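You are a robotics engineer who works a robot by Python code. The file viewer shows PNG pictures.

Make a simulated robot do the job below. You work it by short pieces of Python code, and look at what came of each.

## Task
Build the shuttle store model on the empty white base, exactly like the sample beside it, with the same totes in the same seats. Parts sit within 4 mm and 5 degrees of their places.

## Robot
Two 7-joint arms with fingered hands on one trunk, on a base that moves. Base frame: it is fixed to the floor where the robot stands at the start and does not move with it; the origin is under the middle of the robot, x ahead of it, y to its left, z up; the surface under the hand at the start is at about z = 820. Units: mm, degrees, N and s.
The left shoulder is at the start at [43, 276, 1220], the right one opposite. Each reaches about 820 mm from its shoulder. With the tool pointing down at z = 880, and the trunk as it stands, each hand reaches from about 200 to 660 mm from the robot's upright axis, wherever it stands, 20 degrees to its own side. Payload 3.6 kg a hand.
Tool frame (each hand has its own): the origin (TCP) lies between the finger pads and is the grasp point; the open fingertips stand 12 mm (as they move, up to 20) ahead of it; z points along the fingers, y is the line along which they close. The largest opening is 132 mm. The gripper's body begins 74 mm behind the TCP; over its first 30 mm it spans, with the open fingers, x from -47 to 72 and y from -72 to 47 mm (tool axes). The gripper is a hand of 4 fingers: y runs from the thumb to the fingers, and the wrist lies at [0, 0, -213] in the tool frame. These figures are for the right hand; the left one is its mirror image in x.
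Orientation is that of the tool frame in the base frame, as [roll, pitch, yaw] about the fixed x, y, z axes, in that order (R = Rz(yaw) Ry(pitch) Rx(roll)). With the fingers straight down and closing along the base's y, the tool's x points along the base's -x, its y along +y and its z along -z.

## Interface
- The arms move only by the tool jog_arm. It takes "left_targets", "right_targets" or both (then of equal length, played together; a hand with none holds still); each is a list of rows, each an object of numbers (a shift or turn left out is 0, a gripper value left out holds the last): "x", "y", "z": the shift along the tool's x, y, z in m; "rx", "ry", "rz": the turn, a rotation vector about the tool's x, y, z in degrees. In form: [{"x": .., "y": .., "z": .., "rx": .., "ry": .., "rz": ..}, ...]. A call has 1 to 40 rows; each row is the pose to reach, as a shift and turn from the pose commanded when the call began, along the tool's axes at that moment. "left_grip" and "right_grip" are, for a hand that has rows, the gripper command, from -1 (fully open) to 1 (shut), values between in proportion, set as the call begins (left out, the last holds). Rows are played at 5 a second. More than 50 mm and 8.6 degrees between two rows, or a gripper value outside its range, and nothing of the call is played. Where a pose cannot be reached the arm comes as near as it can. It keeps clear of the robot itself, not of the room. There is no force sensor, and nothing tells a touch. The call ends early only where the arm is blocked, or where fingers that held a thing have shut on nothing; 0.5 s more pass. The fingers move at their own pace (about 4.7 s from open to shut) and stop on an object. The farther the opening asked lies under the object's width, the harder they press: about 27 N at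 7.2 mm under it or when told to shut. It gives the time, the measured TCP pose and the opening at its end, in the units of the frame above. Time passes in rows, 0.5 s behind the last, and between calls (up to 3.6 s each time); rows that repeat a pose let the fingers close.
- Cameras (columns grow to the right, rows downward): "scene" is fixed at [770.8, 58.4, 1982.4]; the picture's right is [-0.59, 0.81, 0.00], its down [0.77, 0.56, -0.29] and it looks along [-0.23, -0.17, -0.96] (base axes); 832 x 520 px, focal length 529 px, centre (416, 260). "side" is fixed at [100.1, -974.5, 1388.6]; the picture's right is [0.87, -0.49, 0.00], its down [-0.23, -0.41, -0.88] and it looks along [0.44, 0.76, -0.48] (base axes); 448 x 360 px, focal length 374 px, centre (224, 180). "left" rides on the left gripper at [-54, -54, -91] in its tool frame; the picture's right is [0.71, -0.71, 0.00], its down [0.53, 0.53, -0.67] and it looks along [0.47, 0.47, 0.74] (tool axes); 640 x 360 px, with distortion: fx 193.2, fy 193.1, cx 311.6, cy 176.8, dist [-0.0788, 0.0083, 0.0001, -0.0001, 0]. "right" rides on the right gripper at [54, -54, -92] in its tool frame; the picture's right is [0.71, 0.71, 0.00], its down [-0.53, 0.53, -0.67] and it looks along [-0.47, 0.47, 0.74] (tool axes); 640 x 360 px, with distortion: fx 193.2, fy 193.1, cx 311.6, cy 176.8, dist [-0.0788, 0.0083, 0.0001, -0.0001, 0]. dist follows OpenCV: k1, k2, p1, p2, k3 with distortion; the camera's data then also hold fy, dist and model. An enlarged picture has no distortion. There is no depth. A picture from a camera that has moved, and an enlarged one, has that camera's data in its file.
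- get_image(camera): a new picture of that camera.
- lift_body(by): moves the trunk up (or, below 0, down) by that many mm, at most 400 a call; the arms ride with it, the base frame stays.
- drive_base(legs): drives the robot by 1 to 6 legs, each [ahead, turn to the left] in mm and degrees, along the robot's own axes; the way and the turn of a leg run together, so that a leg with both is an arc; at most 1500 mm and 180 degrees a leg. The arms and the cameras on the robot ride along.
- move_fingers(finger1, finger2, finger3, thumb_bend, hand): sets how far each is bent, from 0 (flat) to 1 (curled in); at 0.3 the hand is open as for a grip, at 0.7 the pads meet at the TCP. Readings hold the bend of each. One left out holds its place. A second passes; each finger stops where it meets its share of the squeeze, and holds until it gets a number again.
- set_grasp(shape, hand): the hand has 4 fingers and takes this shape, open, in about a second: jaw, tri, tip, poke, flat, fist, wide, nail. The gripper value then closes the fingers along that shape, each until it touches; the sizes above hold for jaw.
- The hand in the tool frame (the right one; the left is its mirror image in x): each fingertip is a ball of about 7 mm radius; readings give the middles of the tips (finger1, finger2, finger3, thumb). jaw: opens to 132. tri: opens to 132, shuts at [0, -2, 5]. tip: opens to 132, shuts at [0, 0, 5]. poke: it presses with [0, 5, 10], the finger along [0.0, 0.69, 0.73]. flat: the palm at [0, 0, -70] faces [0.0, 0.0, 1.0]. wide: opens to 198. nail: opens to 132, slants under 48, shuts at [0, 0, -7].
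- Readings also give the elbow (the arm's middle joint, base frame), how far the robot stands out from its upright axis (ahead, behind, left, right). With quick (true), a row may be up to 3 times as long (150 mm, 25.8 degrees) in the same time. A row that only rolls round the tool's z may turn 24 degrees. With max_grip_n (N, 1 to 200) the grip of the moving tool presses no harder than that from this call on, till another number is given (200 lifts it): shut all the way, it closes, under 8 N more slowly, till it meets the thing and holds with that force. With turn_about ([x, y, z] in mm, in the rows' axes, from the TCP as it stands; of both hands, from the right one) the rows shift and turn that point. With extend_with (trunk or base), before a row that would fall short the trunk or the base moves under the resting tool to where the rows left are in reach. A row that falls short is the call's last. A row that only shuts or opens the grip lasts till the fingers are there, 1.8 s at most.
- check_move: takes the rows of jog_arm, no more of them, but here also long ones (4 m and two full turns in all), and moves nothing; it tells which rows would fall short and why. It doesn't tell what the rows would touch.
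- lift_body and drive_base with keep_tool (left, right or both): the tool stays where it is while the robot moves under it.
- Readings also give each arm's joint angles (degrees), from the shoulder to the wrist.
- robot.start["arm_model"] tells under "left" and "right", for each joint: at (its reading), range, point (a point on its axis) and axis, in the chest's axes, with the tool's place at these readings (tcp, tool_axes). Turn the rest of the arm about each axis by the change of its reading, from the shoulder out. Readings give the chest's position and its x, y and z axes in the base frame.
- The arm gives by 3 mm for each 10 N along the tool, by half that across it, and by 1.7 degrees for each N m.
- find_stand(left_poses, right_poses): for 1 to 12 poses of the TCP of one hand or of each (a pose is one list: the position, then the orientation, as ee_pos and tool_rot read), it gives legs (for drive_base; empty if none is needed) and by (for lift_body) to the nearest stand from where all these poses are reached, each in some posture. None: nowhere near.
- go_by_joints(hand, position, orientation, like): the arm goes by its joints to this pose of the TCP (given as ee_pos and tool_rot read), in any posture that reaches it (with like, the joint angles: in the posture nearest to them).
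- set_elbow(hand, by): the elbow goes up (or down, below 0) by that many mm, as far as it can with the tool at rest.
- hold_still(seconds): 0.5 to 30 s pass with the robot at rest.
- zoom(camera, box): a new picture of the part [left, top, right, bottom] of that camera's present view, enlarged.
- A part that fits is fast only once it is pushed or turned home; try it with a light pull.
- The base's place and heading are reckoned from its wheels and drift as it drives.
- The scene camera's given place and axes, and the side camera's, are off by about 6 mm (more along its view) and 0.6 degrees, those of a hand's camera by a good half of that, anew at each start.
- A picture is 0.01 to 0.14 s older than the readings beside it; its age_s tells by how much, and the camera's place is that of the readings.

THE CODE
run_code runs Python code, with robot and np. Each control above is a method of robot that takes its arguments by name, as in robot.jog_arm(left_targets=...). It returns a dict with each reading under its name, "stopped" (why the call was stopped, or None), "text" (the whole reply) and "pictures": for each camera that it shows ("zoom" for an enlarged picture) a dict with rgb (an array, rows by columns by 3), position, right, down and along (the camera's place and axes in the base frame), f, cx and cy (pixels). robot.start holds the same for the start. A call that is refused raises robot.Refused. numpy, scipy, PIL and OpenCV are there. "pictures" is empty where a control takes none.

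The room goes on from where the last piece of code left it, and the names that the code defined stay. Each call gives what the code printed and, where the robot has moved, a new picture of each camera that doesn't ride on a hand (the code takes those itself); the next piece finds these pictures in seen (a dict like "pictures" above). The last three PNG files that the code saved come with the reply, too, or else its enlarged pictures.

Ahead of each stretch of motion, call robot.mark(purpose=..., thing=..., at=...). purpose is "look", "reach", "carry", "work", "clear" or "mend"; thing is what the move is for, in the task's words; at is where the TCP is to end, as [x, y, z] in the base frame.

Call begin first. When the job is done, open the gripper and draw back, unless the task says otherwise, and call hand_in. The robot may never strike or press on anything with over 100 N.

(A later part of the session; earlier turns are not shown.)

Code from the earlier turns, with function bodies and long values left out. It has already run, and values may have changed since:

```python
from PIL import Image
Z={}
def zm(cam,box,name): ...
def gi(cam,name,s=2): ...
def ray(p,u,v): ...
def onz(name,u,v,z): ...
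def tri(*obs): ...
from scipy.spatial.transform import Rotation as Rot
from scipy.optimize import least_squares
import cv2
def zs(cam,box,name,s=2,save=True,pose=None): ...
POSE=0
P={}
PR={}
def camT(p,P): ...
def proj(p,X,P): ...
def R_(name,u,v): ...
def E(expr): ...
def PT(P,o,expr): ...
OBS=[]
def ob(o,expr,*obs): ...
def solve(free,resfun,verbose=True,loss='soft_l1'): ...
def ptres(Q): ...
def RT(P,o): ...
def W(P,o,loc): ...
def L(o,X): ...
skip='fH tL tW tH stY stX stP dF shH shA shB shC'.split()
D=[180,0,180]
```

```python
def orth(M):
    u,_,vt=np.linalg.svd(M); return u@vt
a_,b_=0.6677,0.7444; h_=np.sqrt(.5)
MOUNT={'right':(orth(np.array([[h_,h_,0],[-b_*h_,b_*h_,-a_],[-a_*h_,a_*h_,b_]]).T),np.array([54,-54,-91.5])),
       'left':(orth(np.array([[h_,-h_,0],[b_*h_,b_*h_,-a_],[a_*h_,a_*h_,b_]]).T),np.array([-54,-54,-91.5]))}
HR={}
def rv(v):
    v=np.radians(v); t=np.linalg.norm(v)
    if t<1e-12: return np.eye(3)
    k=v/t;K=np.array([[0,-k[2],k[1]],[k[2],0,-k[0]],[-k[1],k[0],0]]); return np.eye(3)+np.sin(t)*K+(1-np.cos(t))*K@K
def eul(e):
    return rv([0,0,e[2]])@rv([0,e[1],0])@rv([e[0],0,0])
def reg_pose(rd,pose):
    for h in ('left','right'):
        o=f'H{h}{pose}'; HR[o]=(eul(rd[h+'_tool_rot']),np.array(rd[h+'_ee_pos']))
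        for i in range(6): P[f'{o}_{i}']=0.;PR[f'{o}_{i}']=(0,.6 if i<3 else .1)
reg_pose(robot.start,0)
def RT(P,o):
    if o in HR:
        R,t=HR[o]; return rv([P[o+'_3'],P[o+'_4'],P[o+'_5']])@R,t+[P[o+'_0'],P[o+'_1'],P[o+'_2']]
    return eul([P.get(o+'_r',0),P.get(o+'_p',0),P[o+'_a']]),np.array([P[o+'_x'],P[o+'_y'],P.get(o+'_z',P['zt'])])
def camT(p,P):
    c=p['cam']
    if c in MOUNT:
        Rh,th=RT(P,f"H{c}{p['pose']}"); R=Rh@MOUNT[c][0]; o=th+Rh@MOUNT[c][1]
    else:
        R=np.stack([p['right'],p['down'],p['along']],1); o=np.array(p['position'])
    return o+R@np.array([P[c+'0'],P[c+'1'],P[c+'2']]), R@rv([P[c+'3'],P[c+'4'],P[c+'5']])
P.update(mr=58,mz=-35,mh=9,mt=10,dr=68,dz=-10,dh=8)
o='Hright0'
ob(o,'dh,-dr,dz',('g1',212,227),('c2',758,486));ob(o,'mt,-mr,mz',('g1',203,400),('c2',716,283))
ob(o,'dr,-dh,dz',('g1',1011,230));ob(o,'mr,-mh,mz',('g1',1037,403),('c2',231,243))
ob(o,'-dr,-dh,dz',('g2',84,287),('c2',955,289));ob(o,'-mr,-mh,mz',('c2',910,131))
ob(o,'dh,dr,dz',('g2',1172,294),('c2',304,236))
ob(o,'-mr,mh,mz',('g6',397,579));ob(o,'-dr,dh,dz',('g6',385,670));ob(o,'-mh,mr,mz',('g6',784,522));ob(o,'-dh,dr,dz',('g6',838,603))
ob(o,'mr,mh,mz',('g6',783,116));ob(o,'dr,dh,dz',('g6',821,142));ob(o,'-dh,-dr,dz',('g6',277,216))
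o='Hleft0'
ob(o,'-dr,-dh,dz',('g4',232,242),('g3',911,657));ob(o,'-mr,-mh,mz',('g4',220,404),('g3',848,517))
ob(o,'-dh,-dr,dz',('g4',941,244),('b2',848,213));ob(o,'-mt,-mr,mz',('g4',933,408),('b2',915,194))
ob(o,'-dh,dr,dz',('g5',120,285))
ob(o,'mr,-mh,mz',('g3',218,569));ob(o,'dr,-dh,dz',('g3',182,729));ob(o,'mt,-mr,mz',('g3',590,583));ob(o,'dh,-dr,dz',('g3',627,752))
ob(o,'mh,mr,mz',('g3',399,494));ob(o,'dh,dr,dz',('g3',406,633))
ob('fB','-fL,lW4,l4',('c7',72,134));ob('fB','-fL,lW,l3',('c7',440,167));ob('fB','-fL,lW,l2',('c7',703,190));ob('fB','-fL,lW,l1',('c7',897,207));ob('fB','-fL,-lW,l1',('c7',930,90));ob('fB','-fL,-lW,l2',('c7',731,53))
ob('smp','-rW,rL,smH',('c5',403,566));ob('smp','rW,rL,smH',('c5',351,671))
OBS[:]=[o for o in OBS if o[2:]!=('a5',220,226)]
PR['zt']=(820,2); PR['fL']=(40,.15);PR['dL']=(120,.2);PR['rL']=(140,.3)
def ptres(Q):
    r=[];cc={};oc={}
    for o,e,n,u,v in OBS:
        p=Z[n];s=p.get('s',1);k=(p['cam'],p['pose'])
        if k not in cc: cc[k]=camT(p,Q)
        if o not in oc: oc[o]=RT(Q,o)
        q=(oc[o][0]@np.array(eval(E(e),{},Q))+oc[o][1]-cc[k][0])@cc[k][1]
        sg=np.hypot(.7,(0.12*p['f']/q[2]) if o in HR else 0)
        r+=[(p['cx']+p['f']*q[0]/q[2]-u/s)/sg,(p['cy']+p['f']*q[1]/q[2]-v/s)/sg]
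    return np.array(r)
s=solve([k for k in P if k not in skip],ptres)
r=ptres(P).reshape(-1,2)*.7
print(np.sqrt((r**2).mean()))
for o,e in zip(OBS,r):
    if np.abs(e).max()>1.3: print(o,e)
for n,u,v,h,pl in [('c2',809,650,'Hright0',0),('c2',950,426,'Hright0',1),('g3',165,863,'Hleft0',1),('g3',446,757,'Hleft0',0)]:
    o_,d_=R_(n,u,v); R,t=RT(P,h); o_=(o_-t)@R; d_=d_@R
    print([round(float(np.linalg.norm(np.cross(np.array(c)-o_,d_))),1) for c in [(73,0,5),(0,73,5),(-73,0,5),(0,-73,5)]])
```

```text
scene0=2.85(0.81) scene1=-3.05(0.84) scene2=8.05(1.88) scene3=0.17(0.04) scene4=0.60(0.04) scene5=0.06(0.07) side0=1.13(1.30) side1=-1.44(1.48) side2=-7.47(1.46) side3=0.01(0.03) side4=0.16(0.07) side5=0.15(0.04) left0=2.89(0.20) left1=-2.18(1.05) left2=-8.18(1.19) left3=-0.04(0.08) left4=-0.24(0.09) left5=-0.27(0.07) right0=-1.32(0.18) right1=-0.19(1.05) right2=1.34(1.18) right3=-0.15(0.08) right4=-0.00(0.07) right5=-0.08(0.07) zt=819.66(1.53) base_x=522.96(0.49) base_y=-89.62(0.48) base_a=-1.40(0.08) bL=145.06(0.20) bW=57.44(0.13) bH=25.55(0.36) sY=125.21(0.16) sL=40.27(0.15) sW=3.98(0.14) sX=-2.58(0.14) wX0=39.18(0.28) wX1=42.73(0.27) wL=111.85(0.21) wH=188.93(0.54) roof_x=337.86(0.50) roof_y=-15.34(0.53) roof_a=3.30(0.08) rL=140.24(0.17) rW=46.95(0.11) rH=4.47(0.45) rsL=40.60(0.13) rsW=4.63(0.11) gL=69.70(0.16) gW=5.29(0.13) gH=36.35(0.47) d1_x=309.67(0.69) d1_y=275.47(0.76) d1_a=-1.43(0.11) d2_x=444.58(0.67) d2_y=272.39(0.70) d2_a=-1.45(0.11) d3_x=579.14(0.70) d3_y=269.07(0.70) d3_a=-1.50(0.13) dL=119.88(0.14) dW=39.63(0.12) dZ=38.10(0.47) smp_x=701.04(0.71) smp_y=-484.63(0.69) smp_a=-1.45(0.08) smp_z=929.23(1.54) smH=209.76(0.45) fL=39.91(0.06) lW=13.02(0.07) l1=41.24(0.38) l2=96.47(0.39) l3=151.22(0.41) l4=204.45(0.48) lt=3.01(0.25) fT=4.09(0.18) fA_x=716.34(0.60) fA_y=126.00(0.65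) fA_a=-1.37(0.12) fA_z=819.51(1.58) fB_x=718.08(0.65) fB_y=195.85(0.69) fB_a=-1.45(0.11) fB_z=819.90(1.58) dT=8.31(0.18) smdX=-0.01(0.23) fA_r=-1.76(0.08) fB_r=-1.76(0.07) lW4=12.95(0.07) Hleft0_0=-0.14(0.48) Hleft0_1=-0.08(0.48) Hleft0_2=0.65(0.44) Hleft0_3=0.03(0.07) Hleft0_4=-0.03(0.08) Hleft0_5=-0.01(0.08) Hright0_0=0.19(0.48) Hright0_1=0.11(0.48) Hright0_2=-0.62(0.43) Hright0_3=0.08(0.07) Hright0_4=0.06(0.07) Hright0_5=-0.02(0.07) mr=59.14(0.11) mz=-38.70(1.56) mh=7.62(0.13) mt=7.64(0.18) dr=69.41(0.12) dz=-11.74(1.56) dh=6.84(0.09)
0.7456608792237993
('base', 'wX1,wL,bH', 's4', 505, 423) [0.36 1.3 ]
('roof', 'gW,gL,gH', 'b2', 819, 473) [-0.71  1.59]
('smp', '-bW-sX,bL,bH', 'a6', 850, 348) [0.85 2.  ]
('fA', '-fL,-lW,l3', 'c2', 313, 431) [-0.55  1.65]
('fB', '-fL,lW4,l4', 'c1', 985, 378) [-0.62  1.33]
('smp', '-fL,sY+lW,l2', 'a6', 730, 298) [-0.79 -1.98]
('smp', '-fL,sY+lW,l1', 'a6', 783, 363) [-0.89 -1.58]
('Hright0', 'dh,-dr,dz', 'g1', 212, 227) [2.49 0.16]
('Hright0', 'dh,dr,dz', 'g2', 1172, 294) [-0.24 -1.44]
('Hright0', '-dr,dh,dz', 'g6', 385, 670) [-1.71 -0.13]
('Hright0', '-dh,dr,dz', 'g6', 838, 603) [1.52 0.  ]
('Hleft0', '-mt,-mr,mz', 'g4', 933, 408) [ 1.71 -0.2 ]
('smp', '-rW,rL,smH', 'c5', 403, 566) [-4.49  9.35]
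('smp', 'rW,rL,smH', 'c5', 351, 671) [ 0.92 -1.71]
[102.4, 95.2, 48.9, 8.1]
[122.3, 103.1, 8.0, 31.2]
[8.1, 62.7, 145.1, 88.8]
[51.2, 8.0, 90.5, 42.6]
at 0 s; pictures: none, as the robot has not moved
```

```python
OBS[:]=[o for o in OBS if o[2]!='c5']
from scipy.ndimage import map_coordinates, gaussian_filter
def bx(x0,x1,y0,y1,z0,z1): return (x0,x1,y0,y1,z0,z1)
def rect(x0,x1,y0,y1,z):
    c=[f'{x0},{y0},{z}',f'{x1},{y0},{z}',f'{x1},{y1},{z}',f'{x0},{y1},{z}']; return [(c[i],c[(i+1)%4]) for i in range(4)]
def verts(x0,x1,y0,y1,z0,z1): return [(f'{x},{y},{z0}',f'{x},{y},{z1}') for x in (x0,x1) for y in (y0,y1)]
TY={}
TY['base']=dict(b=[bx('-bW','bW','-bL','bL','0','bH'),bx('wX0','wX1','-wL','wL','bH','wH')],
  e=rect('-bW','bW','-bL','bL','bH')+rect('sX-sL','sX+sL','sY-sW','sY+sW','bH')+rect('sX-sL','sX+sL','-sY-sW','-sY+sW','bH')+rect('wX0','wX1','-wL','wL','wH')+verts('wX0','wX1','-wL','wL','bH','wH'))
TY['roof']=dict(b=[bx('-rW','rW','-rL','rL','0','rH'),bx('-gW','gW','-gL','gL','rH','gH')],
  e=rect('-rW','rW','-rL','rL','rH')+rect('-rW','rW','-rL','rL','0')+rect('-rsL','rsL','sY-rsW','sY+rsW','rH')+rect('-rsL','rsL','-sY-rsW','-sY+rsW','rH')+rect('-gW','gW','-gL','gL','gH')+rect('-gW','gW','-gL','gL','rH'))
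e=rect('-dW','dW','-dL','dL','dZ')+rect('-dW','dW','-dL','dL','dZ-dT')
b=[bx('-dW','dW','-dL','dL','dZ-dT','dZ-dF'),bx('-dW','-stX','-dL','dL','dZ-dF','dZ'),bx('stX','dW','-dL','dL','dZ-dF','dZ'),bx('-dW','dW','-dL','-1.5*stP-stY','dZ-dF','dZ'),bx('-dW','dW','1.5*stP+stY','dL','dZ-dF','dZ')]
for k in (-1.5,-.5,.5,1.5):
    e+=rect('-stX','stX',f'{k}*stP-stY',f'{k}*stP+stY','dZ')+rect('-stX','stX',f'{k}*stP-stY',f'{k}*stP+stY','dZ-dF')
    if k<1: b.append(bx('-dW','dW',f'{k}*stP+stY',f'{k+1}*stP-stY','dZ-dF','dZ'))
TY['deck']=dict(b=b,e=e)
b=[bx('-fL','-fL+8','-fT','fT','fZ','fH-2'),bx('fL-8','fL','-fT','fT','fZ','fH-2'),bx('-fL','fL','-fT','fT','fZ','l1-8'),bx('-fL','fL','-fT','fT','l4-6','fH-1')]
e=rect('-fL','fL','-fT','fT','fZ')+rect('-fL+fC','fL-fC','-fT+fC','fT-fC','fH')
lo='fZ'
for l in ('l1','l2','l3','l4'):
    b.append(bx('-fL','fL','-lW','lW',l+'-lt',l))
    e+=[(f'-fL,{y},{z}',f'fL,{y},{z}') for y in ('-lW','lW') for z in (l,l+'-lt')]
    e+=[(f'{x},{s_}fT,{z}',f'{x},{s_}lW,{z}') for x in ('-fL','fL') for s_ in '+-' for z in (l,l+'-lt')]
    e+=verts('-fL','fL','-fT','fT',lo,l+'-lt'); lo=l
TY['frame']=dict(b=b,e=e)
TY['tote']=dict(b=[bx('-tL','tL','-tW','tW','0','tH')],e=rect('-tL','tL','-tW','tW','tH')+rect('-tL','tL','-tW','tW','0'),sil=True)
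TY['shut']=dict(b=[bx('-hL','hL','-hW','hW','2','hH')],e=rect('-hL','hL','-hW','hW','hH')+rect('shA-shB','shA+shB','-shC','shC','shH')+rect('-shA-shB','-shA+shB','-shC','shC','shH'))
OBJ=dict(base='base',roof='roof',d1='deck',d2='deck',d3='deck',fA='frame',fB='frame',red='tote',green='tote',orange='tote',black='tote',purple='tote',shut='shut')
P.update(fZ=4,fC=2,fH=218,hL=28.5,hW=18.5,hH=19.5,shH=21,shA=12,shB=3.8,shC=14,tL=29,tW=19.5,tH=23,dF=4)
def setpose(o,pts):
    pts=np.array(pts); c=pts.mean(0); d1=pts[1]-pts[0]+pts[2]-pts[3]; d2=pts[2]-pts[1]+pts[3]-pts[0]
    d=d1 if np.linalg.norm(d1)>np.linalg.norm(d2) else d2
    P.update({o+'_x':c[0],o+'_y':c[1],o+'_a':(np.degrees(np.arctan2(d[1],d[0]))+90)%180-90})
zz=P['zt']+22.5
for o,c in dict(red=[(51,113),(125,88),(191,150),(115,178)],green=[(313,131),(353,91),(468,121),(433,169)],orange=[(501,246),(583,222),(659,303),(574,331)],black=[(641,473),(765,411),(838,474),(712,542)],purple=[(373,570),(406,491),(569,529),(543,613)]).items():
    setpose(o,[onz('b3',u,v,zz) for u,v in c])
setpose('shut',[onz('c4',u,v,P['zt']+20) for u,v in [(448,375),(669,265),(734,395),(510,508)]])
print([L('d3',onz('s6',u,v,P['zt']+36)).round(1) for u,v in [(258,267),(219,324),(259,353),(298,296),(316,308),(274,364),(315,394),(354,336),(426,390),(385,446),(423,479),(464,418)]])
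def ev(e,Q=None): return np.array(eval(E(e),{},Q or P),float)
def visible(X,o0,excl=()):
    vis=np.ones(len(X),bool)
    for ob_,ty in OBJ.items():
        if ob_ in excl: continue
        R,t=RT(P,ob_); A=(X-t)@R; B=(o0-t)@R; d=B-A; d[np.abs(d)<1e-9]=1e-9
        for b in TY[ty]['b']:
            v=ev(','.join(b)).reshape(3,2); lo=v[:,0]+.03; hi=v[:,1]-.03
            t0=(lo-A)/d;t1=(hi-A)/d; tn=np.minimum(t0,t1).max(1); tf=np.maximum(t0,t1).min(1)
            vis&=~((tn<tf)&(tf>0)&(tn<1))
    return vis
def finger_pts(s):
    th=np.radians([32-36*s,21-47*s,12-55*s]); p=[np.array([35.,-77])]
    for l,t in zip((45.4,29,17),th): p.append(p[-1]+l*np.array([np.sin(t),np.cos(t)]))
    return np.array(p)
FT={}
def hand_caps(h,pose):
    R,t=RT(P,f'H{h}{pose}'); caps=[((0,0,-105),(0,0,-215),48)]
    for tip in FT.get((h,pose),[(73,0,5),(0,73,5),(-73,0,5),(0,-73,5)]):
        r=np.hypot(tip[0],tip[1]); e=np.array([tip[0],tip[1],0])/r; q=finger_pts((73-r)/66)
        q=[e*a+[0,0,b] for a,b in q]; q[-1]=np.array(tip)
        caps+=[(q[i],q[i+1],10.5 if i<2 else 9) for i in range(3)]
    return [(R@np.array(a,float)+t,R@np.array(b,float)+t,r) for a,b,r in caps]
def hand_vis(X,o0,pose):
    vis=np.ones(len(X),bool); d=X-o0; n=np.linalg.norm(d,axis=1); d=d/n[:,None]
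    for h in ('left','right'):
        for a,b,r in hand_caps(h,pose):
            for c in np.linspace(a,b,8):
                tt=d@(c-o0); vis&=~((tt>0)&(tt<n+3)&(np.linalg.norm(c-o0-tt[:,None]*d,axis=1)<r))
    return vis
def measure(name,objs,rng=1.5,thr=5,pxmin=2.0):
    p=Z[name]; o0,Rc=camT(p,P); H,Wd=p['rgb'].shape[:2]
    if 'g' not in p: p['g']=gaussian_filter(p['rgb'].astype(float),(.6,.6,0))
    segs=[]
    for o in objs:
        for a,b in TY[OBJ[o]]['e']:
            A,B=W(P,o,ev(a)),W(P,o,ev(b)); ln=np.linalg.norm(B-A)
            if min((A-o0)@Rc[:,2],(B-o0)@Rc[:,2])<10: continue
            m=min(.2,(4 if OBJ[o] in('tote','shut') else 1.2)/ln)
            X=A+(B-A)*np.linspace(m,1-m,int(np.clip(ln,8,120)))[:,None]
            uv=proj(p,X,P); ok=(uv[:,0]>6)&(uv[:,0]<Wd-6)&(uv[:,1]>6)&(uv[:,1]<H-6)
            if ok.sum()<5: continue
            ok&=visible(X,o0)&hand_vis(X,o0,p['pose'])
            if ok.sum()<5: continue
            t=uv[-1]-uv[0]; t/=np.linalg.norm(t); n=np.array([-t[1],t[0]])
            if TY[OBJ[o]].get('sil'):
                c=proj(p,W(P,o,np.array([[x,y,z] for x in(-P['tL'],P['tL']) for y in (-P['tW'],P['tW']) for z in (0,P['tH'])])),P); dd=(c-uv[0])@n
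                if dd.min()<-.1 and dd.max()>.1: continue
            sc=p['f']/((X[ok]-o0)@Rc[:,2]).mean()
            segs.append(dict(o=o,a=a,b=b,uv=uv[ok],t=t,n=n,sc=sc))
    out=[]
    for s in segs:
        uv,t,n=s['uv'],s['t'],s['n']; al=(uv-uv[0])@t
        if np.ptp(al)<7: continue
        near=1e9
        for s2 in segs:
            if s2 is s or abs(s2['t']@t)<.95: continue
            a2=(s2['uv']-uv[0])@t; k=(a2>al.min())&(a2<al.max())
            if k.sum()>2 and np.ptp(a2[k])>.3*np.ptp(al): near=min(near,np.median(np.abs((s2['uv'][k]-uv[0])@n)))
        if near<3.0: continue
        R=min(max(rng*s['sc'],pxmin),near*.5); off=np.arange(-R-.75,R+.76,.25)
        pts=uv[:,None,:]+off[None,:,None]*n
        I=np.stack([map_coordinates(p['g'][...,c],[pts[...,1]-.5,pts[...,0]-.5],order=1,mode='nearest') for c in range(3)],-1)
        I=gaussian_filter(I,(1.0,1.0,0),mode='nearest')
        G=np.linalg.norm(I[:,4:]-I[:,:-4],axis=-1); of=off[2:-2]; j=G.argmax(1); k=(j>0)&(j<len(of)-1)&(G.max(1)>thr)
        if k.sum()<max(5,.4*len(k)): continue
        i=np.where(k)[0]; j=j[k]; g0,g1,g2=G[i,j-1],G[i,j],G[i,j+1]; d=of[j]+.25*.5*(g0-g2)/(g0-2*g1+g2-1e-9); x=al[k]
        w=np.abs(d-np.median(d))<max(1.0,R*.6)
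        if w.sum()<5: continue
        for it in range(4):
            c=np.polyfit(x[w],d[w],1); e=d-np.polyval(c,x); w=np.abs(e)<max(.45,1.2/(it+1))
            if w.sum()<5: break
        if w.sum()<max(5,.4*len(al)): continue
        xm,xs=x[w].mean(),x[w].std(); xx=np.array([xm-xs,xm+xs]); q=uv[0]+xx[:,None]*t+np.polyval(c,xx)[:,None]*n
        sg=np.sqrt(.2**2+(.08*s['sc'])**2+(2.5/g1[w].mean())**2+4/np.ptp(x[w]))
        out.append(dict(im=name,o=s['o'],a=s['a'],b=s['b'],q=q,sg=sg,sc=s['sc']))
    p['segs']=segs
    return out
def edres(Q,M):
    r=np.zeros((len(M),2));cc={};oc={};ec={}
    for i,m in enumerate(M):
        p=Z[m['im']];k=(p['cam'],p['pose']);o=m['o']
        if k not in cc: cc[k]=camT(p,Q)
        if (o,k) not in oc:
            R,t=RT(Q,o); oc[o,k]=(cc[k][1].T@R,(t-cc[k][0])@cc[k][1])
        for e in (m['a'],m['b']):
            if e not in ec: ec[e]=np.array(eval(E(e),{},Q),float)
        R,t=oc[o,k]; A=R@ec[m['a']]+t;B=R@ec[m['b']]+t
        n0,n1,n2=A[1]*B[2]-A[2]*B[1],A[2]*B[0]-A[0]*B[2],A[0]*B[1]-A[1]*B[0]
        r[i]=(n0*(m['q'][:,0]-p['cx'])+n1*(m['q'][:,1]-p['cy'])+n2*p['f'])/(n0*n0+n1*n1)**.5/m['sg']
    return r.ravel()
def overlay(name,M=(),s=None,out=None):
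    p=Z[name]; s=s or 1280/p['rgb'].shape[1]
    if p['cam']=='side': s=min(s,2.5)
    im=cv2.resize(p['rgb'],None,fx=s,fy=s,interpolation=cv2.INTER_CUBIC)
    for g in p.get('segs',[]):
        for u in g['uv'][::1]: cv2.circle(im,(int((u[0]*s-.5)*16),int((u[1]*s-.5)*16)),10,(255,255,0),-1,cv2.LINE_AA,4)
    for m in M:
        if m['im']==name:
            for u in m['q']: cv2.circle(im,(int((u[0]*s-.5)*16),int((u[1]*s-.5)*16)),48,(255,0,255),1,cv2.LINE_AA,4)
    Image.fromarray(im).save((out or name+'_o')+'.png')
def fullpx(cam,X,pose=None):
    p=dict(robot.start['pictures'][cam]);p['cam']=cam;p['pose']=POSE if pose is None else pose
    o,R=camT(p,P); q=(np.atleast_2d(X)-o)@R; q=q[q[:,2]>5]; xy=q[:,:2]/q[:,2:]
    if 'dist' in p:
        r2=np.minimum((xy**2).sum(1,keepdims=True),9); xy=xy*(1+p['dist'][0]*r2+p['dist'][1]*r2**2)
    return xy*p['f']+[p['cx'],p['cy']]
SZ=dict(scene=(832,520),side=(448,360),left=(640,360),right=(640,360))
def zat(cam,X,name,pad=4,save=False):
    uv=fullpx(cam,X); w,h=SZ[cam]
    lo=np.maximum(uv.min(0)-pad,0);hi=np.minimum(uv.max(0)+pad,[w,h]); c=(lo+hi)/2; hs=np.maximum((hi-lo)/2,[w/12,h/12]); c=np.clip(c,hs,np.array([w,h])-hs)
    return zs(cam,list(c-hs)+list(c+hs),name,2.5 if cam=='side' else 1280/w,save)
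def corners(o):
    return np.array([W(P,o,[x,y,z]) for b in TY[OBJ[o]]['b'] for v in [ev(','.join(b))] for x in v[:2] for y in v[2:4] for z in v[4:]])
def cube(c,r): return np.array([np.array(c)+np.array(r)*[x,y,z] for x in(-1,1) for y in (-1,1) for z in (-1,1)])
IM={}
for o in OBJ:
    for cam in ('scene','side'):
        if cam=='side' and o in('fB','shut'): continue
        zat(cam,corners(o),f'{o}_{cam}0'); IM[f'{o}_{cam}0']=[o]
for sg in (1,-1):
    for cam in ('scene','side','left' if sg>0 else 'right'):
        zat(cam,cube(W(P,'base',[0,sg*125,25]),[55,22,2]),f'slot{sg}_{cam}0'); IM[f'slot{sg}_{cam}0']=['base']
for o,cam in [('roof','left'),('roof','right'),('d1','left'),('d2','left'),('d3','left'),('base','right'),('green','right'),('red','right'),('shut','right')]:
    zat(cam,corners(o),f'{o}_{cam}0'); IM[f'{o}_{cam}0']=[o]
IM['c7']=['fB']; IM['fA_side0']=['fA','fB']
for n in ('d2_scene0','slot-1_right0','fA_scene0'):
    M=measure(n,IM[n]); overlay(n,M)
```

```text
[array([ -30. , -106.1,   36. ]), array([  31.3, -105.5,   36. ]), array([ 30.4, -63.9,  36. ]), array([-30.6, -63.9,  36. ]), array([-31.6, -45.6,  36. ]), array([ 30.1, -48.3,  36. ]), array([29.3, -6.2, 36. ]), array([-31.8,  -6. ,  36. ]), array([-31.6,  68.1,  36. ]), array([28.6, 64.7, 36. ]), array([ 31.4, 104.6,  36. ]), array([-31.8, 106.4,  36. ])]
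at 0 s; pictures: d2_scene0_o.png, slot-1_right0_o.png, fA_scene0_o.png
```

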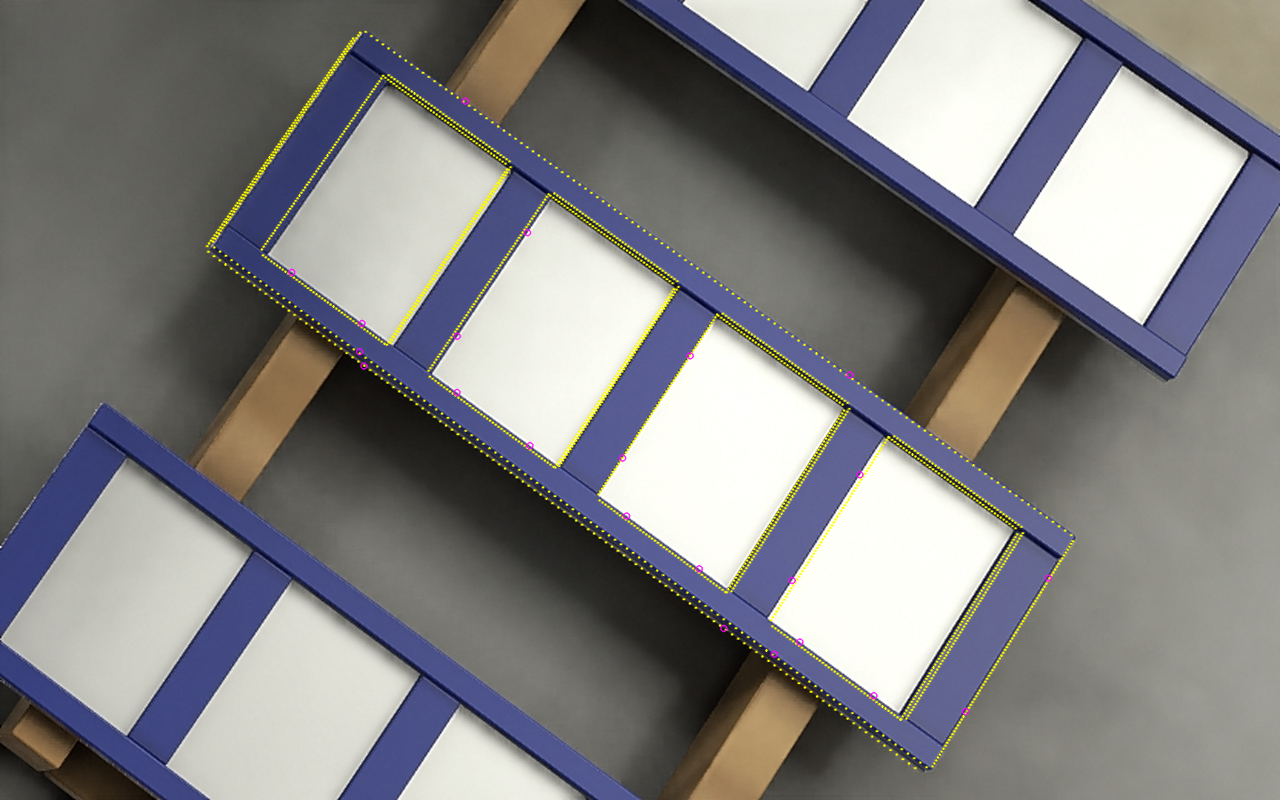

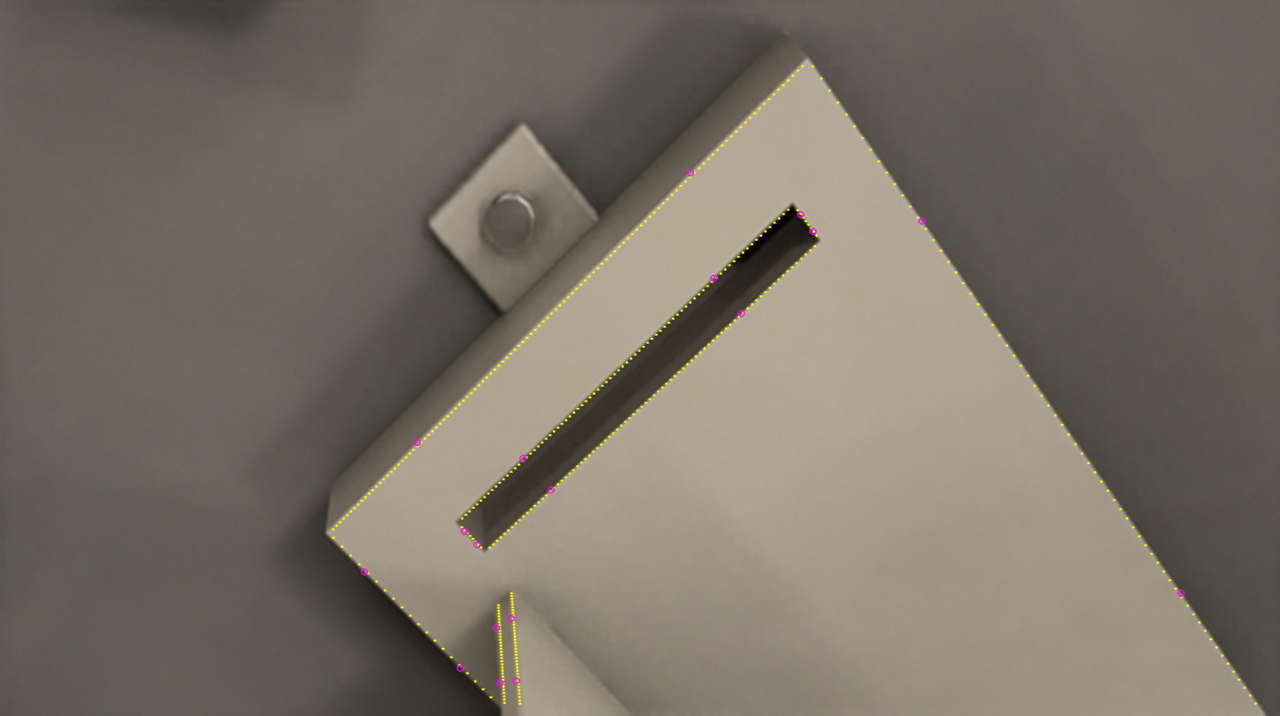

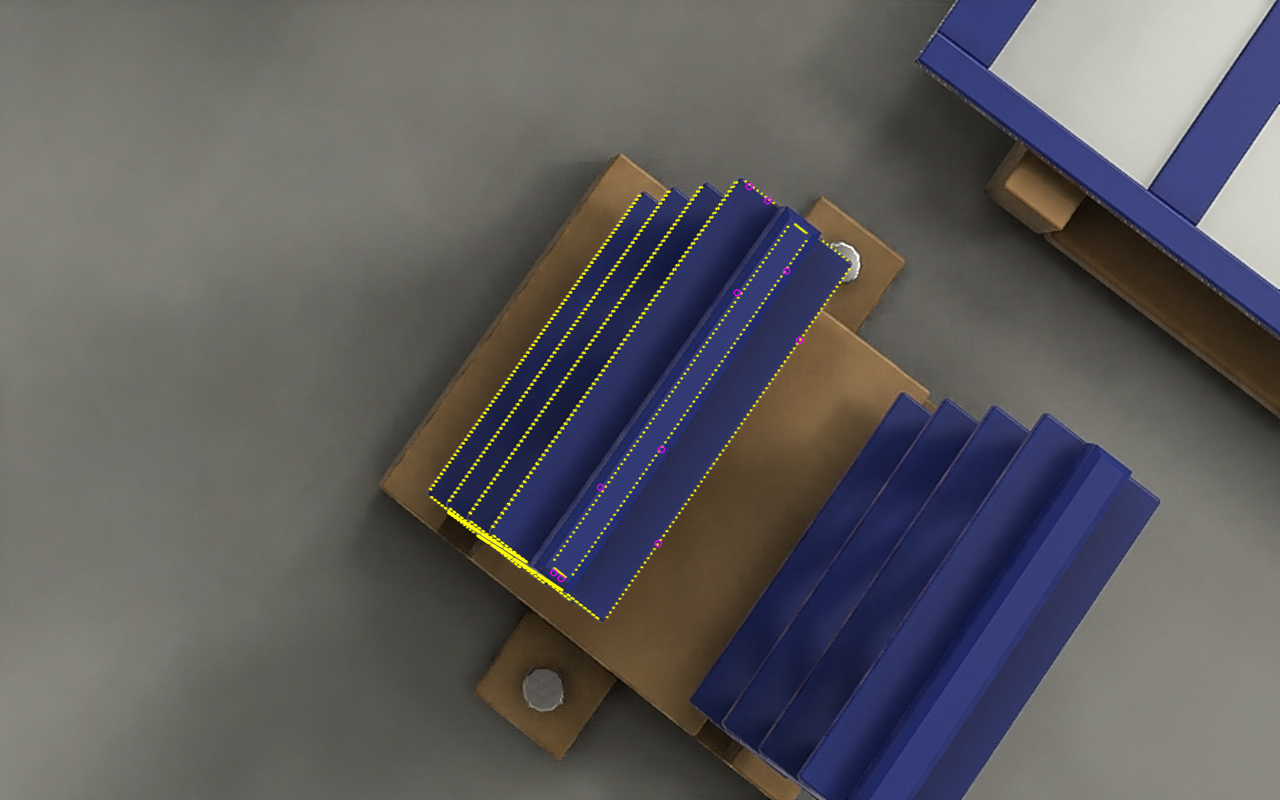

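```python
import time
P.update(stX=32.3,stY=21.5,stP=56.3)
for it,rg in enumerate((2,1.0)):
    t0=time.time()
    M0=[m for n in IM for m in measure(n,IM[n],rg)]
    s=solve([k for k in P if k not in ('fZ','smH_')],lambda Q:np.concatenate([ptres(Q)*.8,edres(Q,M0)]),verbose=it==1)
    r=edres(P,M0);print(len(M0),np.sqrt((r**2).mean()),np.median(abs(r)),time.time()-t0)
print('frame bottom',[L('fB',(lambda o,d:o+d*((-40-L('fB',o)[0])/(d@RT(P,'fB')[0][:,0])))(*R_(n,u,v))) for n,u,v in [('e3',857,57),('e3',870,6),('c7',1010,179),('c7',1016,161),('c7',940,150)]])
for lev,k,n in [(1,1.5,'s_red'),(1,-.5,'s_green'),(2,.5,'s_shut'),(2,-1.5,'s_orange'),(3,1.5,'s_purple'),(3,-1.5,'s_black')]:
    c=W(P,'smp',[0,k*P['stP'],P[f'l{lev}']+4]); P.update({n+'_x':c[0],n+'_y':c[1],n+'_z':c[2],n+'_a':P['smp_a']}); OBJ[n]='shut' if 'shut' in n else 'tote'
zs('side',[290,105,410,215],'h1',2.5,False)
ss=[o for o in OBJ if o.startswith('s_')]
M=measure('h1',ss);overlay('h1',M)
for o in ss: del OBJ[o]
for k in list(P):
    if k.startswith('s_'): del P[k]
overlay('purple_side0',M0);overlay('shut_scene0',M0)
```

```text
429 1.646254724298428 0.6455769031194198 36.51893877983093
scene0=2.17(0.65) scene1=-2.91(0.70) scene2=6.90(1.83) scene3=0.19(0.02) scene4=0.63(0.03) scene5=0.08(0.07) side0=2.32(1.31) side1=-2.53(1.37) side2=-9.44(1.40) side3=-0.02(0.01) side4=0.09(0.07) side5=0.17(0.04) left0=2.89(0.21) left1=-1.72(1.04) left2=-8.62(1.17) left3=-0.02(0.08) left4=-0.28(0.09) left5=-0.26(0.07) right0=-1.22(0.17) right1=0.27(1.04) right2=0.99(1.17) right3=-0.10(0.08) right4=-0.01(0.07) right5=0.03(0.07) zt=819.09(1.52) base_x=522.88(0.44) base_y=-89.67(0.45) base_a=-1.44(0.07) bL=145.50(0.16) bW=57.73(0.07) bH=26.29(0.11) sY=125.36(0.14) sL=40.40(0.07) sW=4.07(0.03) sX=-2.50(0.05) wX0=38.90(0.08) wX1=43.21(0.08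) wL=112.33(0.15) wH=190.08(0.27) roof_x=337.62(0.47) roof_y=-15.06(0.48) roof_a=3.31(0.08) rL=140.42(0.16) rW=47.18(0.07) rH=5.34(0.11) rsL=40.79(0.09) rsW=4.68(0.04) gL=69.97(0.11) gW=5.59(0.04) gH=37.26(0.15) d1_x=308.65(0.66) d1_y=276.54(0.63) d1_a=-1.45(0.08) d2_x=444.25(0.64) d2_y=273.07(0.60) d2_a=-1.43(0.08) d3_x=579.78(0.65) d3_y=269.63(0.61) d3_a=-1.43(0.08) dL=119.75(0.13) dW=40.11(0.05) dZ=37.55(0.14) smp_x=701.30(0.71) smp_y=-485.03(0.69) smp_a=-1.36(0.08) smp_z=929.36(1.52) smH=210.54(0.34) fL=39.80(0.05) lW=12.98(0.04) l1=42.02(0.22) l2=97.14(0.23) l3=152.31(0.26) l4=205.49(0.31) lt=3.88(0.06) fT=3.90(0.03) fH=220.50(0.53) fA_x=716.38(0.58) fA_y=126.37(0.62) fA_a=-1.32(0.11) fA_z=819.44(1.54) fB_x=718.18(0.63) fB_y=196.07(0.63) fB_a=-1.40(0.10) fB_z=819.72(1.54) dT=6.88(0.08) tL=28.81(0.05) tW=19.26(0.05) tH=24.81(0.14) stY=21.57(0.06) stX=32.02(0.05) stP=56.09(0.06) dF=2.55(0.06) shH=21.05(0.22) shA=12.03(0.04) shB=3.91(0.04) shC=13.92(0.07) smdX=1.13(0.22) fA_r=-1.65(0.06) fB_r=-1.72(0.03) lW4=12.94(0.09) Hleft0_0=-0.23(0.49) Hleft0_1=0.07(0.48) Hleft0_2=0.76(0.43) Hleft0_3=0.02(0.08) Hleft0_4=-0.01(0.08) Hleft0_5=-0.00(0.08) Hright0_0=0.26(0.48) Hright0_1=-0.03(0.48) Hright0_2=-0.70(0.43) Hright0_3=0.06(0.07) Hright0_4=0.08(0.07) Hright0_5=-0.04(0.08) mr=59.13(0.11) mz=-39.65(1.55) mh=7.72(0.16) mt=7.89(0.20) dr=69.40(0.12) dz=-12.55(1.54) dh=6.89(0.10) fC=0.90(0.05) hL=30.24(0.07) hW=18.36(0.05) hH=17.72(0.21) red_x=405.77(0.50) red_y=-276.48(0.50) red_a=-85.83(0.18) green_x=513.76(0.54) green_y=-333.75(0.53) green_a=-57.62(0.33) orange_x=526.06(0.65) orange_y=-459.47(0.62) orange_a=83.77(0.26) black_x=510.79(0.76) black_y=-578.87(0.70) black_a=1.94(0.25) purple_x=406.26(0.75) purple_y=-561.09(0.69) purple_a=-48.25(0.25) shut_x=712.60(0.54) shut_y=-234.16(0.57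) shut_a=-26.55(0.16)
415 1.464476087471493 0.5183673259855186 33.48827147483826
frame bottom [array([-40.  ,   4.13,   5.64]), array([-40.  ,  -0.79,   6.18]), array([-40.  ,   3.33,   6.36]), array([-40.  ,  -1.03,   6.31]), array([-40.  ,  -1.08,  33.89])]
at 0 s; pictures: h1_o.png, purple_side0_o.png, shut_scene0_o.png
```

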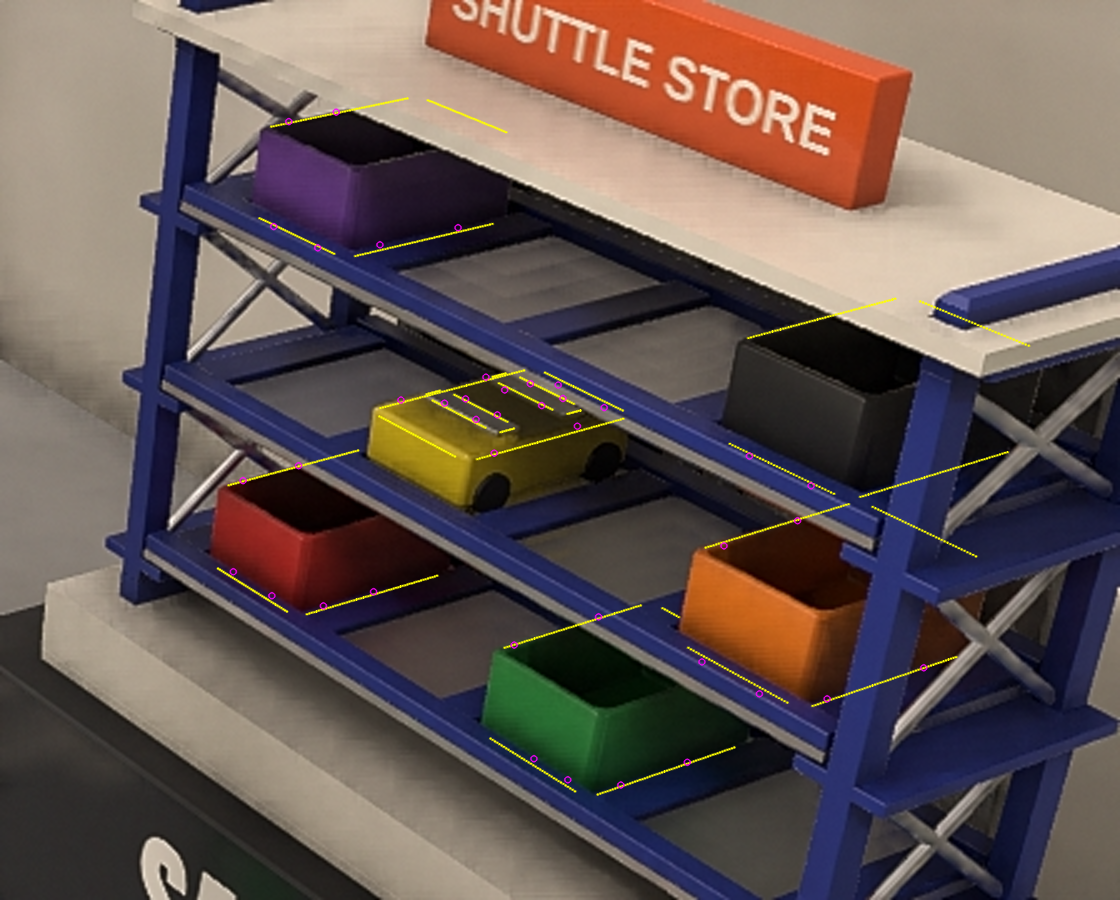

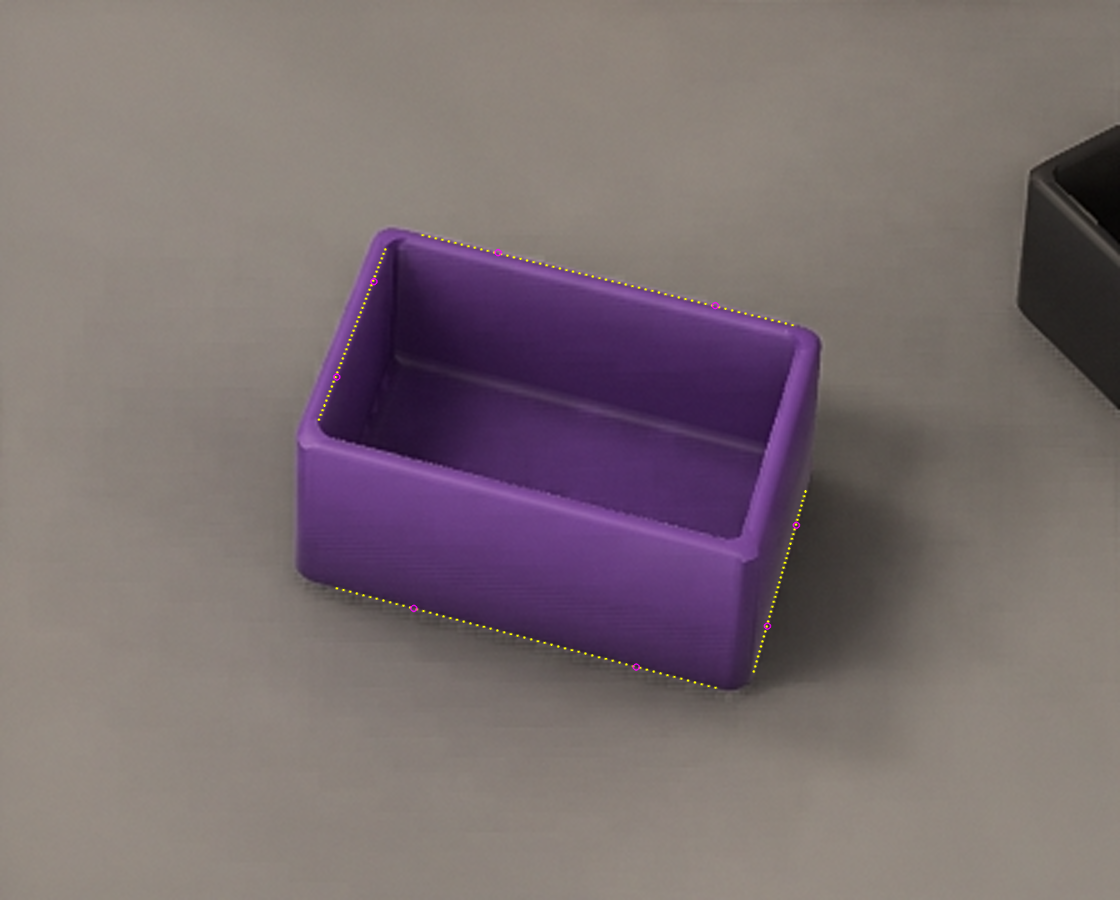

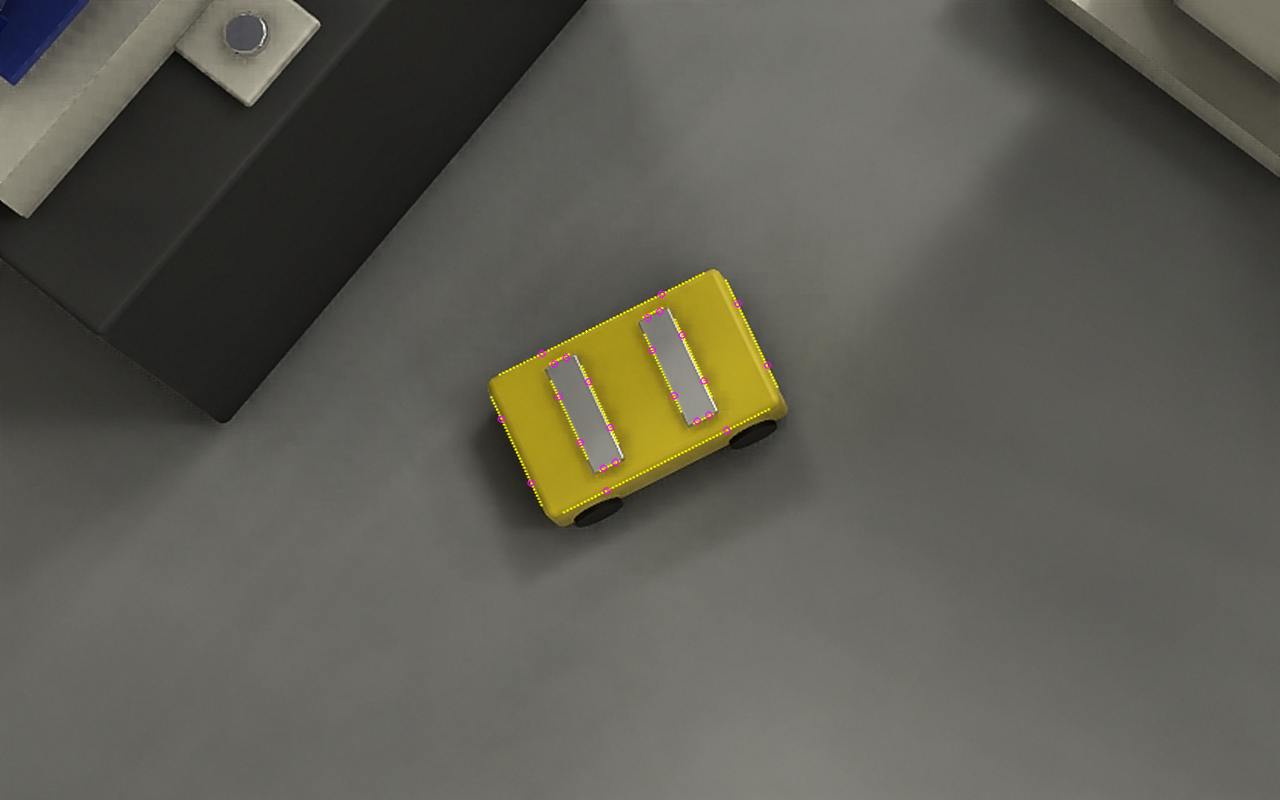

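```python
for k in ('fL','dL'): PR.pop(k)
PR.update(sY=(125,.08),bL=(145.05,.1),rL=(140.05,.1),zt=(820.3,1))
tot=['red','green','orange','black','purple']
M0=[m for m in M0 if m['o'] not in tot]
s=solve([k for k in P if k not in ('fZ','tL','tW','tH') and k.split('_')[0] not in tot],lambda Q:np.concatenate([ptres(Q)*.8,edres(Q,M0)]))
P.update(tL=29.7,tW=19.6,tH=24.3,fZ=6)
def fit(o,ims,dof='xya',rngs=(2,1),extra=(),verbose=True,objs=None):
    for i,rg in enumerate(rngs):
        M=[m for n in ims for m in measure(n,objs or [o],rg)]
        solve([f'{o}_{d}' for d in dof]+list(extra),lambda Q:edres(Q,M),verbose=verbose and i==len(rngs)-1)
    if verbose: r=edres(P,M);print('  n',len(M),'rms',np.sqrt((r**2).mean()).round(2),'med',np.median(abs(r)).round(2))
    return M
zz=P['zt']+24
for o,c in dict(red=[(51,113),(125,88),(191,150),(115,178)],green=[(313,131),(353,91),(468,121),(433,169)],orange=[(501,246),(583,222),(659,303),(574,331)],black=[(641,473),(765,411),(838,474),(712,542)],purple=[(373,570),(406,491),(569,529),(543,613)]).items():
    setpose(o,[onz('b3',u,v,zz) for u,v in c]); print(o,P[o+'_x'],P[o+'_y'],P[o+'_a'])
    fit(o,[n for n in IM if IM[n]==[o]],rngs=(1.2,.8))
print('plinth',onz('a6',985,398,P['smp_z']),onz('a6',1055,506,P['zt']),onz('c4',193,416,P['zt']))
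print('rails',[L('d3',onz('c1',u,v,P['zt']+30)) for u,v in [(832,77),(886,116)]],L('d1',onz('c3',263,703,P['zt'])))
AM=robot.start['arm_model']
def fk(h,q):
    m=AM[h];R=np.eye(3);t=np.zeros(3);pts=[]
    for i in range(7):
        p=np.array(m['point'][i]);ax=np.array(m['axis'][i]);pts.append(R@p+t)
        Ri=rv(ax/np.linalg.norm(ax)*(q[i]-m['at'][i])); t=R@(p-Ri@p)+t; R=R@Ri
    return R@np.array(m['tool_axes']).T,R@np.array(m['tcp'])+t,np.array(pts)
R0=np.diag([-1.,1,-1])
def Rd(psi): return rv([0,0,psi])@R0
def iks(h,pos,R,st,n=8):
    Rc=rv([0,0,st[2]])@np.array(robot.start['chest axes']).T; tc=rv([0,0,st[2]])@np.array([3.4,-1.6,1197+st[3]])+[st[0],st[1],0]
    rg=np.array(AM[h]['range']);best=None;rs=np.random.RandomState(0)
    for i in range(n):
        def f(q):
            Rq,tq,_=fk(h,q); return np.concatenate([Rc@tq+tc-pos,Rot.from_matrix(Rc@Rq@R.T).as_rotvec()*200,.5*((q-rg.mean(1))/(np.ptp(rg,axis=1)/2))**3])
        q0=np.array(AM[h]['at']) if i==0 else rg[:,0]+np.ptp(rg,axis=1)*rs.uniform(.1,.9,7)
        s=least_squares(f,q0,bounds=(rg[:,0],rg[:,1]),max_nfev=60)
        if s.x[5]>0 and (best is None or s.cost<best.cost): best=s
    return round(float(np.linalg.norm(best.fun[:6])),1),best.x.round(0),(Rc@fk(h,best.x)[2][3]+tc).round(0)
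for nm,pos,psi,dz in [('purple',[406,-561,846],42,0),('black',[511,-579,846],92,0),('shut',[712,-234,843],153,0),('d1',[311,360,880],88.6,0),('d2',[446,357,880],88.6,0),('d3',[580,298,880],178.6,0),
   ('fB',[718,202,1040],88.6,0),('slotR',[517,-215,1040],88.6,0),('deck pre',[420,-87,880],43.6,150),('deck push',[385,-87,880],43.6,150),('roof',[337,-15,850],93,150)]:
    print(nm,iks('right',np.array(pos,float),Rd(psi),(0,0,55,dz),4))
```

```text
scene0=3.27(0.69) scene1=-2.00(0.63) scene2=9.83(1.01) scene3=0.25(0.02) scene4=0.58(0.03) scene5=0.09(0.07) side0=2.06(1.30) side1=-2.62(0.87) side2=-6.35(0.79) side3=-0.02(0.01) side4=0.09(0.07) side5=0.17(0.04) left0=2.92(0.21) left1=-1.96(0.69) left2=-8.06(0.76) left3=0.01(0.08) left4=-0.26(0.09) left5=-0.23(0.07) right0=-1.35(0.17) right1=-0.14(0.69) right2=1.60(0.76) right3=-0.13(0.08) right4=0.01(0.07) right5=0.02(0.07) zt=820.22(0.92) base_x=522.68(0.44) base_y=-89.98(0.45) base_a=-1.44(0.07) bL=145.06(0.06) bW=57.55(0.04) bH=25.78(0.13) sY=124.98(0.05) sL=40.27(0.05) sW=4.06(0.03) sX=-2.48(0.05) wX0=38.77(0.07) wX1=43.06(0.07) wL=111.95(0.10) wH=188.93(0.22) roof_x=337.98(0.45) roof_y=-15.67(0.48) roof_a=3.30(0.08) rL=140.07(0.07) rW=47.05(0.05) rH=4.87(0.13) rsL=40.65(0.08) rsW=4.67(0.04) gL=69.77(0.08) gW=5.57(0.04) gH=36.69(0.16) d1_x=309.18(0.64) d1_y=275.05(0.53) d1_a=-1.47(0.08) d2_x=444.34(0.63) d2_y=271.60(0.48) d2_a=-1.44(0.08) d3_x=579.43(0.63) d3_y=268.18(0.50) d3_a=-1.43(0.08) dL=119.29(0.08) dW=39.97(0.04) dZ=36.96(0.15) smp_x=700.54(0.67) smp_y=-484.06(0.56) smp_a=-1.37(0.08) smp_z=929.98(0.94) smH=209.51(0.28) fL=39.66(0.04) lW=12.95(0.04) l1=41.53(0.22) l2=96.47(0.22) l3=151.45(0.22) l4=204.47(0.24) lt=3.88(0.06) fT=3.89(0.03) fH=219.57(0.48) fA_x=715.63(0.53) fA_y=125.41(0.59) fA_a=-1.33(0.11) fA_z=820.42(0.94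) fB_x=717.40(0.58) fB_y=194.88(0.57) fB_a=-1.39(0.10) fB_z=820.71(0.94) dT=6.90(0.08) stY=21.50(0.05) stX=31.94(0.04) stP=55.89(0.03) dF=2.53(0.06) shH=20.79(0.25) shA=11.99(0.04) shB=3.90(0.04) shC=13.87(0.06) smdX=1.12(0.22) fA_r=-1.72(0.06) fB_r=-1.79(0.04) lW4=12.90(0.09) Hleft0_0=-0.04(0.48) Hleft0_1=-0.31(0.44) Hleft0_2=0.65(0.43) Hleft0_3=0.01(0.08) Hleft0_4=-0.01(0.08) Hleft0_5=-0.00(0.08) Hright0_0=0.08(0.48) Hright0_1=0.33(0.44) Hright0_2=-0.62(0.43) Hright0_3=0.05(0.07) Hright0_4=0.06(0.07) Hright0_5=-0.03(0.08) mr=59.01(0.10) mz=-39.04(1.01) mh=7.75(0.16) mt=7.81(0.20) dr=69.26(0.10) dz=-11.99(1.01) dh=6.85(0.10) fC=0.89(0.05) hL=30.12(0.07) hW=18.30(0.05) hH=17.57(0.24) shut_x=711.80(0.49) shut_y=-233.95(0.55) shut_a=-26.54(0.16)
red 406.18015194547706 -276.05942247196845 -85.54136880242442
red_x=405.56(0.05) red_y=-277.08(0.07) red_a=-85.07(0.16)
  n 11 rms 2.06 med 1.55
green 513.4132861989127 -334.37039675327867 -56.463940616845925
green_x=512.49(0.06) green_y=-335.44(0.06) green_a=-56.90(0.20)
  n 8 rms 2.15 med 0.97
orange 525.6857899620677 -458.8407000873915 85.23525200296763
orange_x=525.49(0.06) orange_y=-459.59(0.07) orange_a=83.71(0.22)
  n 8 rms 2.04 med 1.36
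black 509.8072807181056 -577.2770017978442 2.1244020196841973
black_x=509.83(0.07) black_y=-578.01(0.07) black_a=1.93(0.23)
  n 8 rms 2.76 med 2.22
purple 406.3801523565588 -558.885899672003 -47.84139125447477
purple_x=405.66(0.07) purple_y=-559.15(0.07) purple_a=-48.16(0.24)
  n 6 rms 1.72 med 1.53
plinth [ 635.13 -309.1   929.98] [ 635.59 -308.76  820.22] [ 774.02 -312.24  820.22]
rails [array([ 50.  , -87.06,  30.  ]), array([ 49.62, -72.31,  30.  ])] [-39.55 -85.4    0.  ]
purple (0.0, array([ -56.,   18.,   75.,   91., -122.,   96.,   22.]), array([ 157., -414., 1046.]))
black (0.0, array([ -52.,   37.,   68.,   70., -118.,   90.,  -26.]), array([ 258., -440., 1074.]))
shut (0.0, array([  5., 104., -57.,  81., -58.,  44., -37.]), array([ 511., -303., 1252.]))
d1 (0.0, array([ 87.,  24., -94.,  78., -87.,  68., 127.]), array([ 442.,  124., 1198.]))
d2 (0.0, array([ 83.,  33., -91.,  67., -85.,  70., 105.]), array([ 483.,   86., 1188.]))
d3 (0.0, array([ 77.,  45., -88.,  60., -83.,  71.,  -4.]), array([ 524.,   29., 1183.]))
fB (0.0, array([ 87.,  61., -88.,  49., -75.,  87.,  61.]), array([ 549.,  -33., 1261.]))
slotR (0.0, array([-56.,  62.,  69., 133., -86., 107.,  62.]), array([ 359., -441., 1165.]))
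deck pre (0.0, array([ -27.,   51.,  -15.,  127., -144.,   80.,  131.]), array([ 377., -364., 1165.]))
deck push (0.0, array([ -29.,   48.,  -18.,  131., -150.,   83.,  133.]), array([ 356., -368., 1156.]))
roof (0.0, array([   3.,   56.,  -58.,  126., -152.,   77.,  117.]), array([ 461., -261., 1152.]))
at 0 s; pictures: none, as the robot has not moved
```

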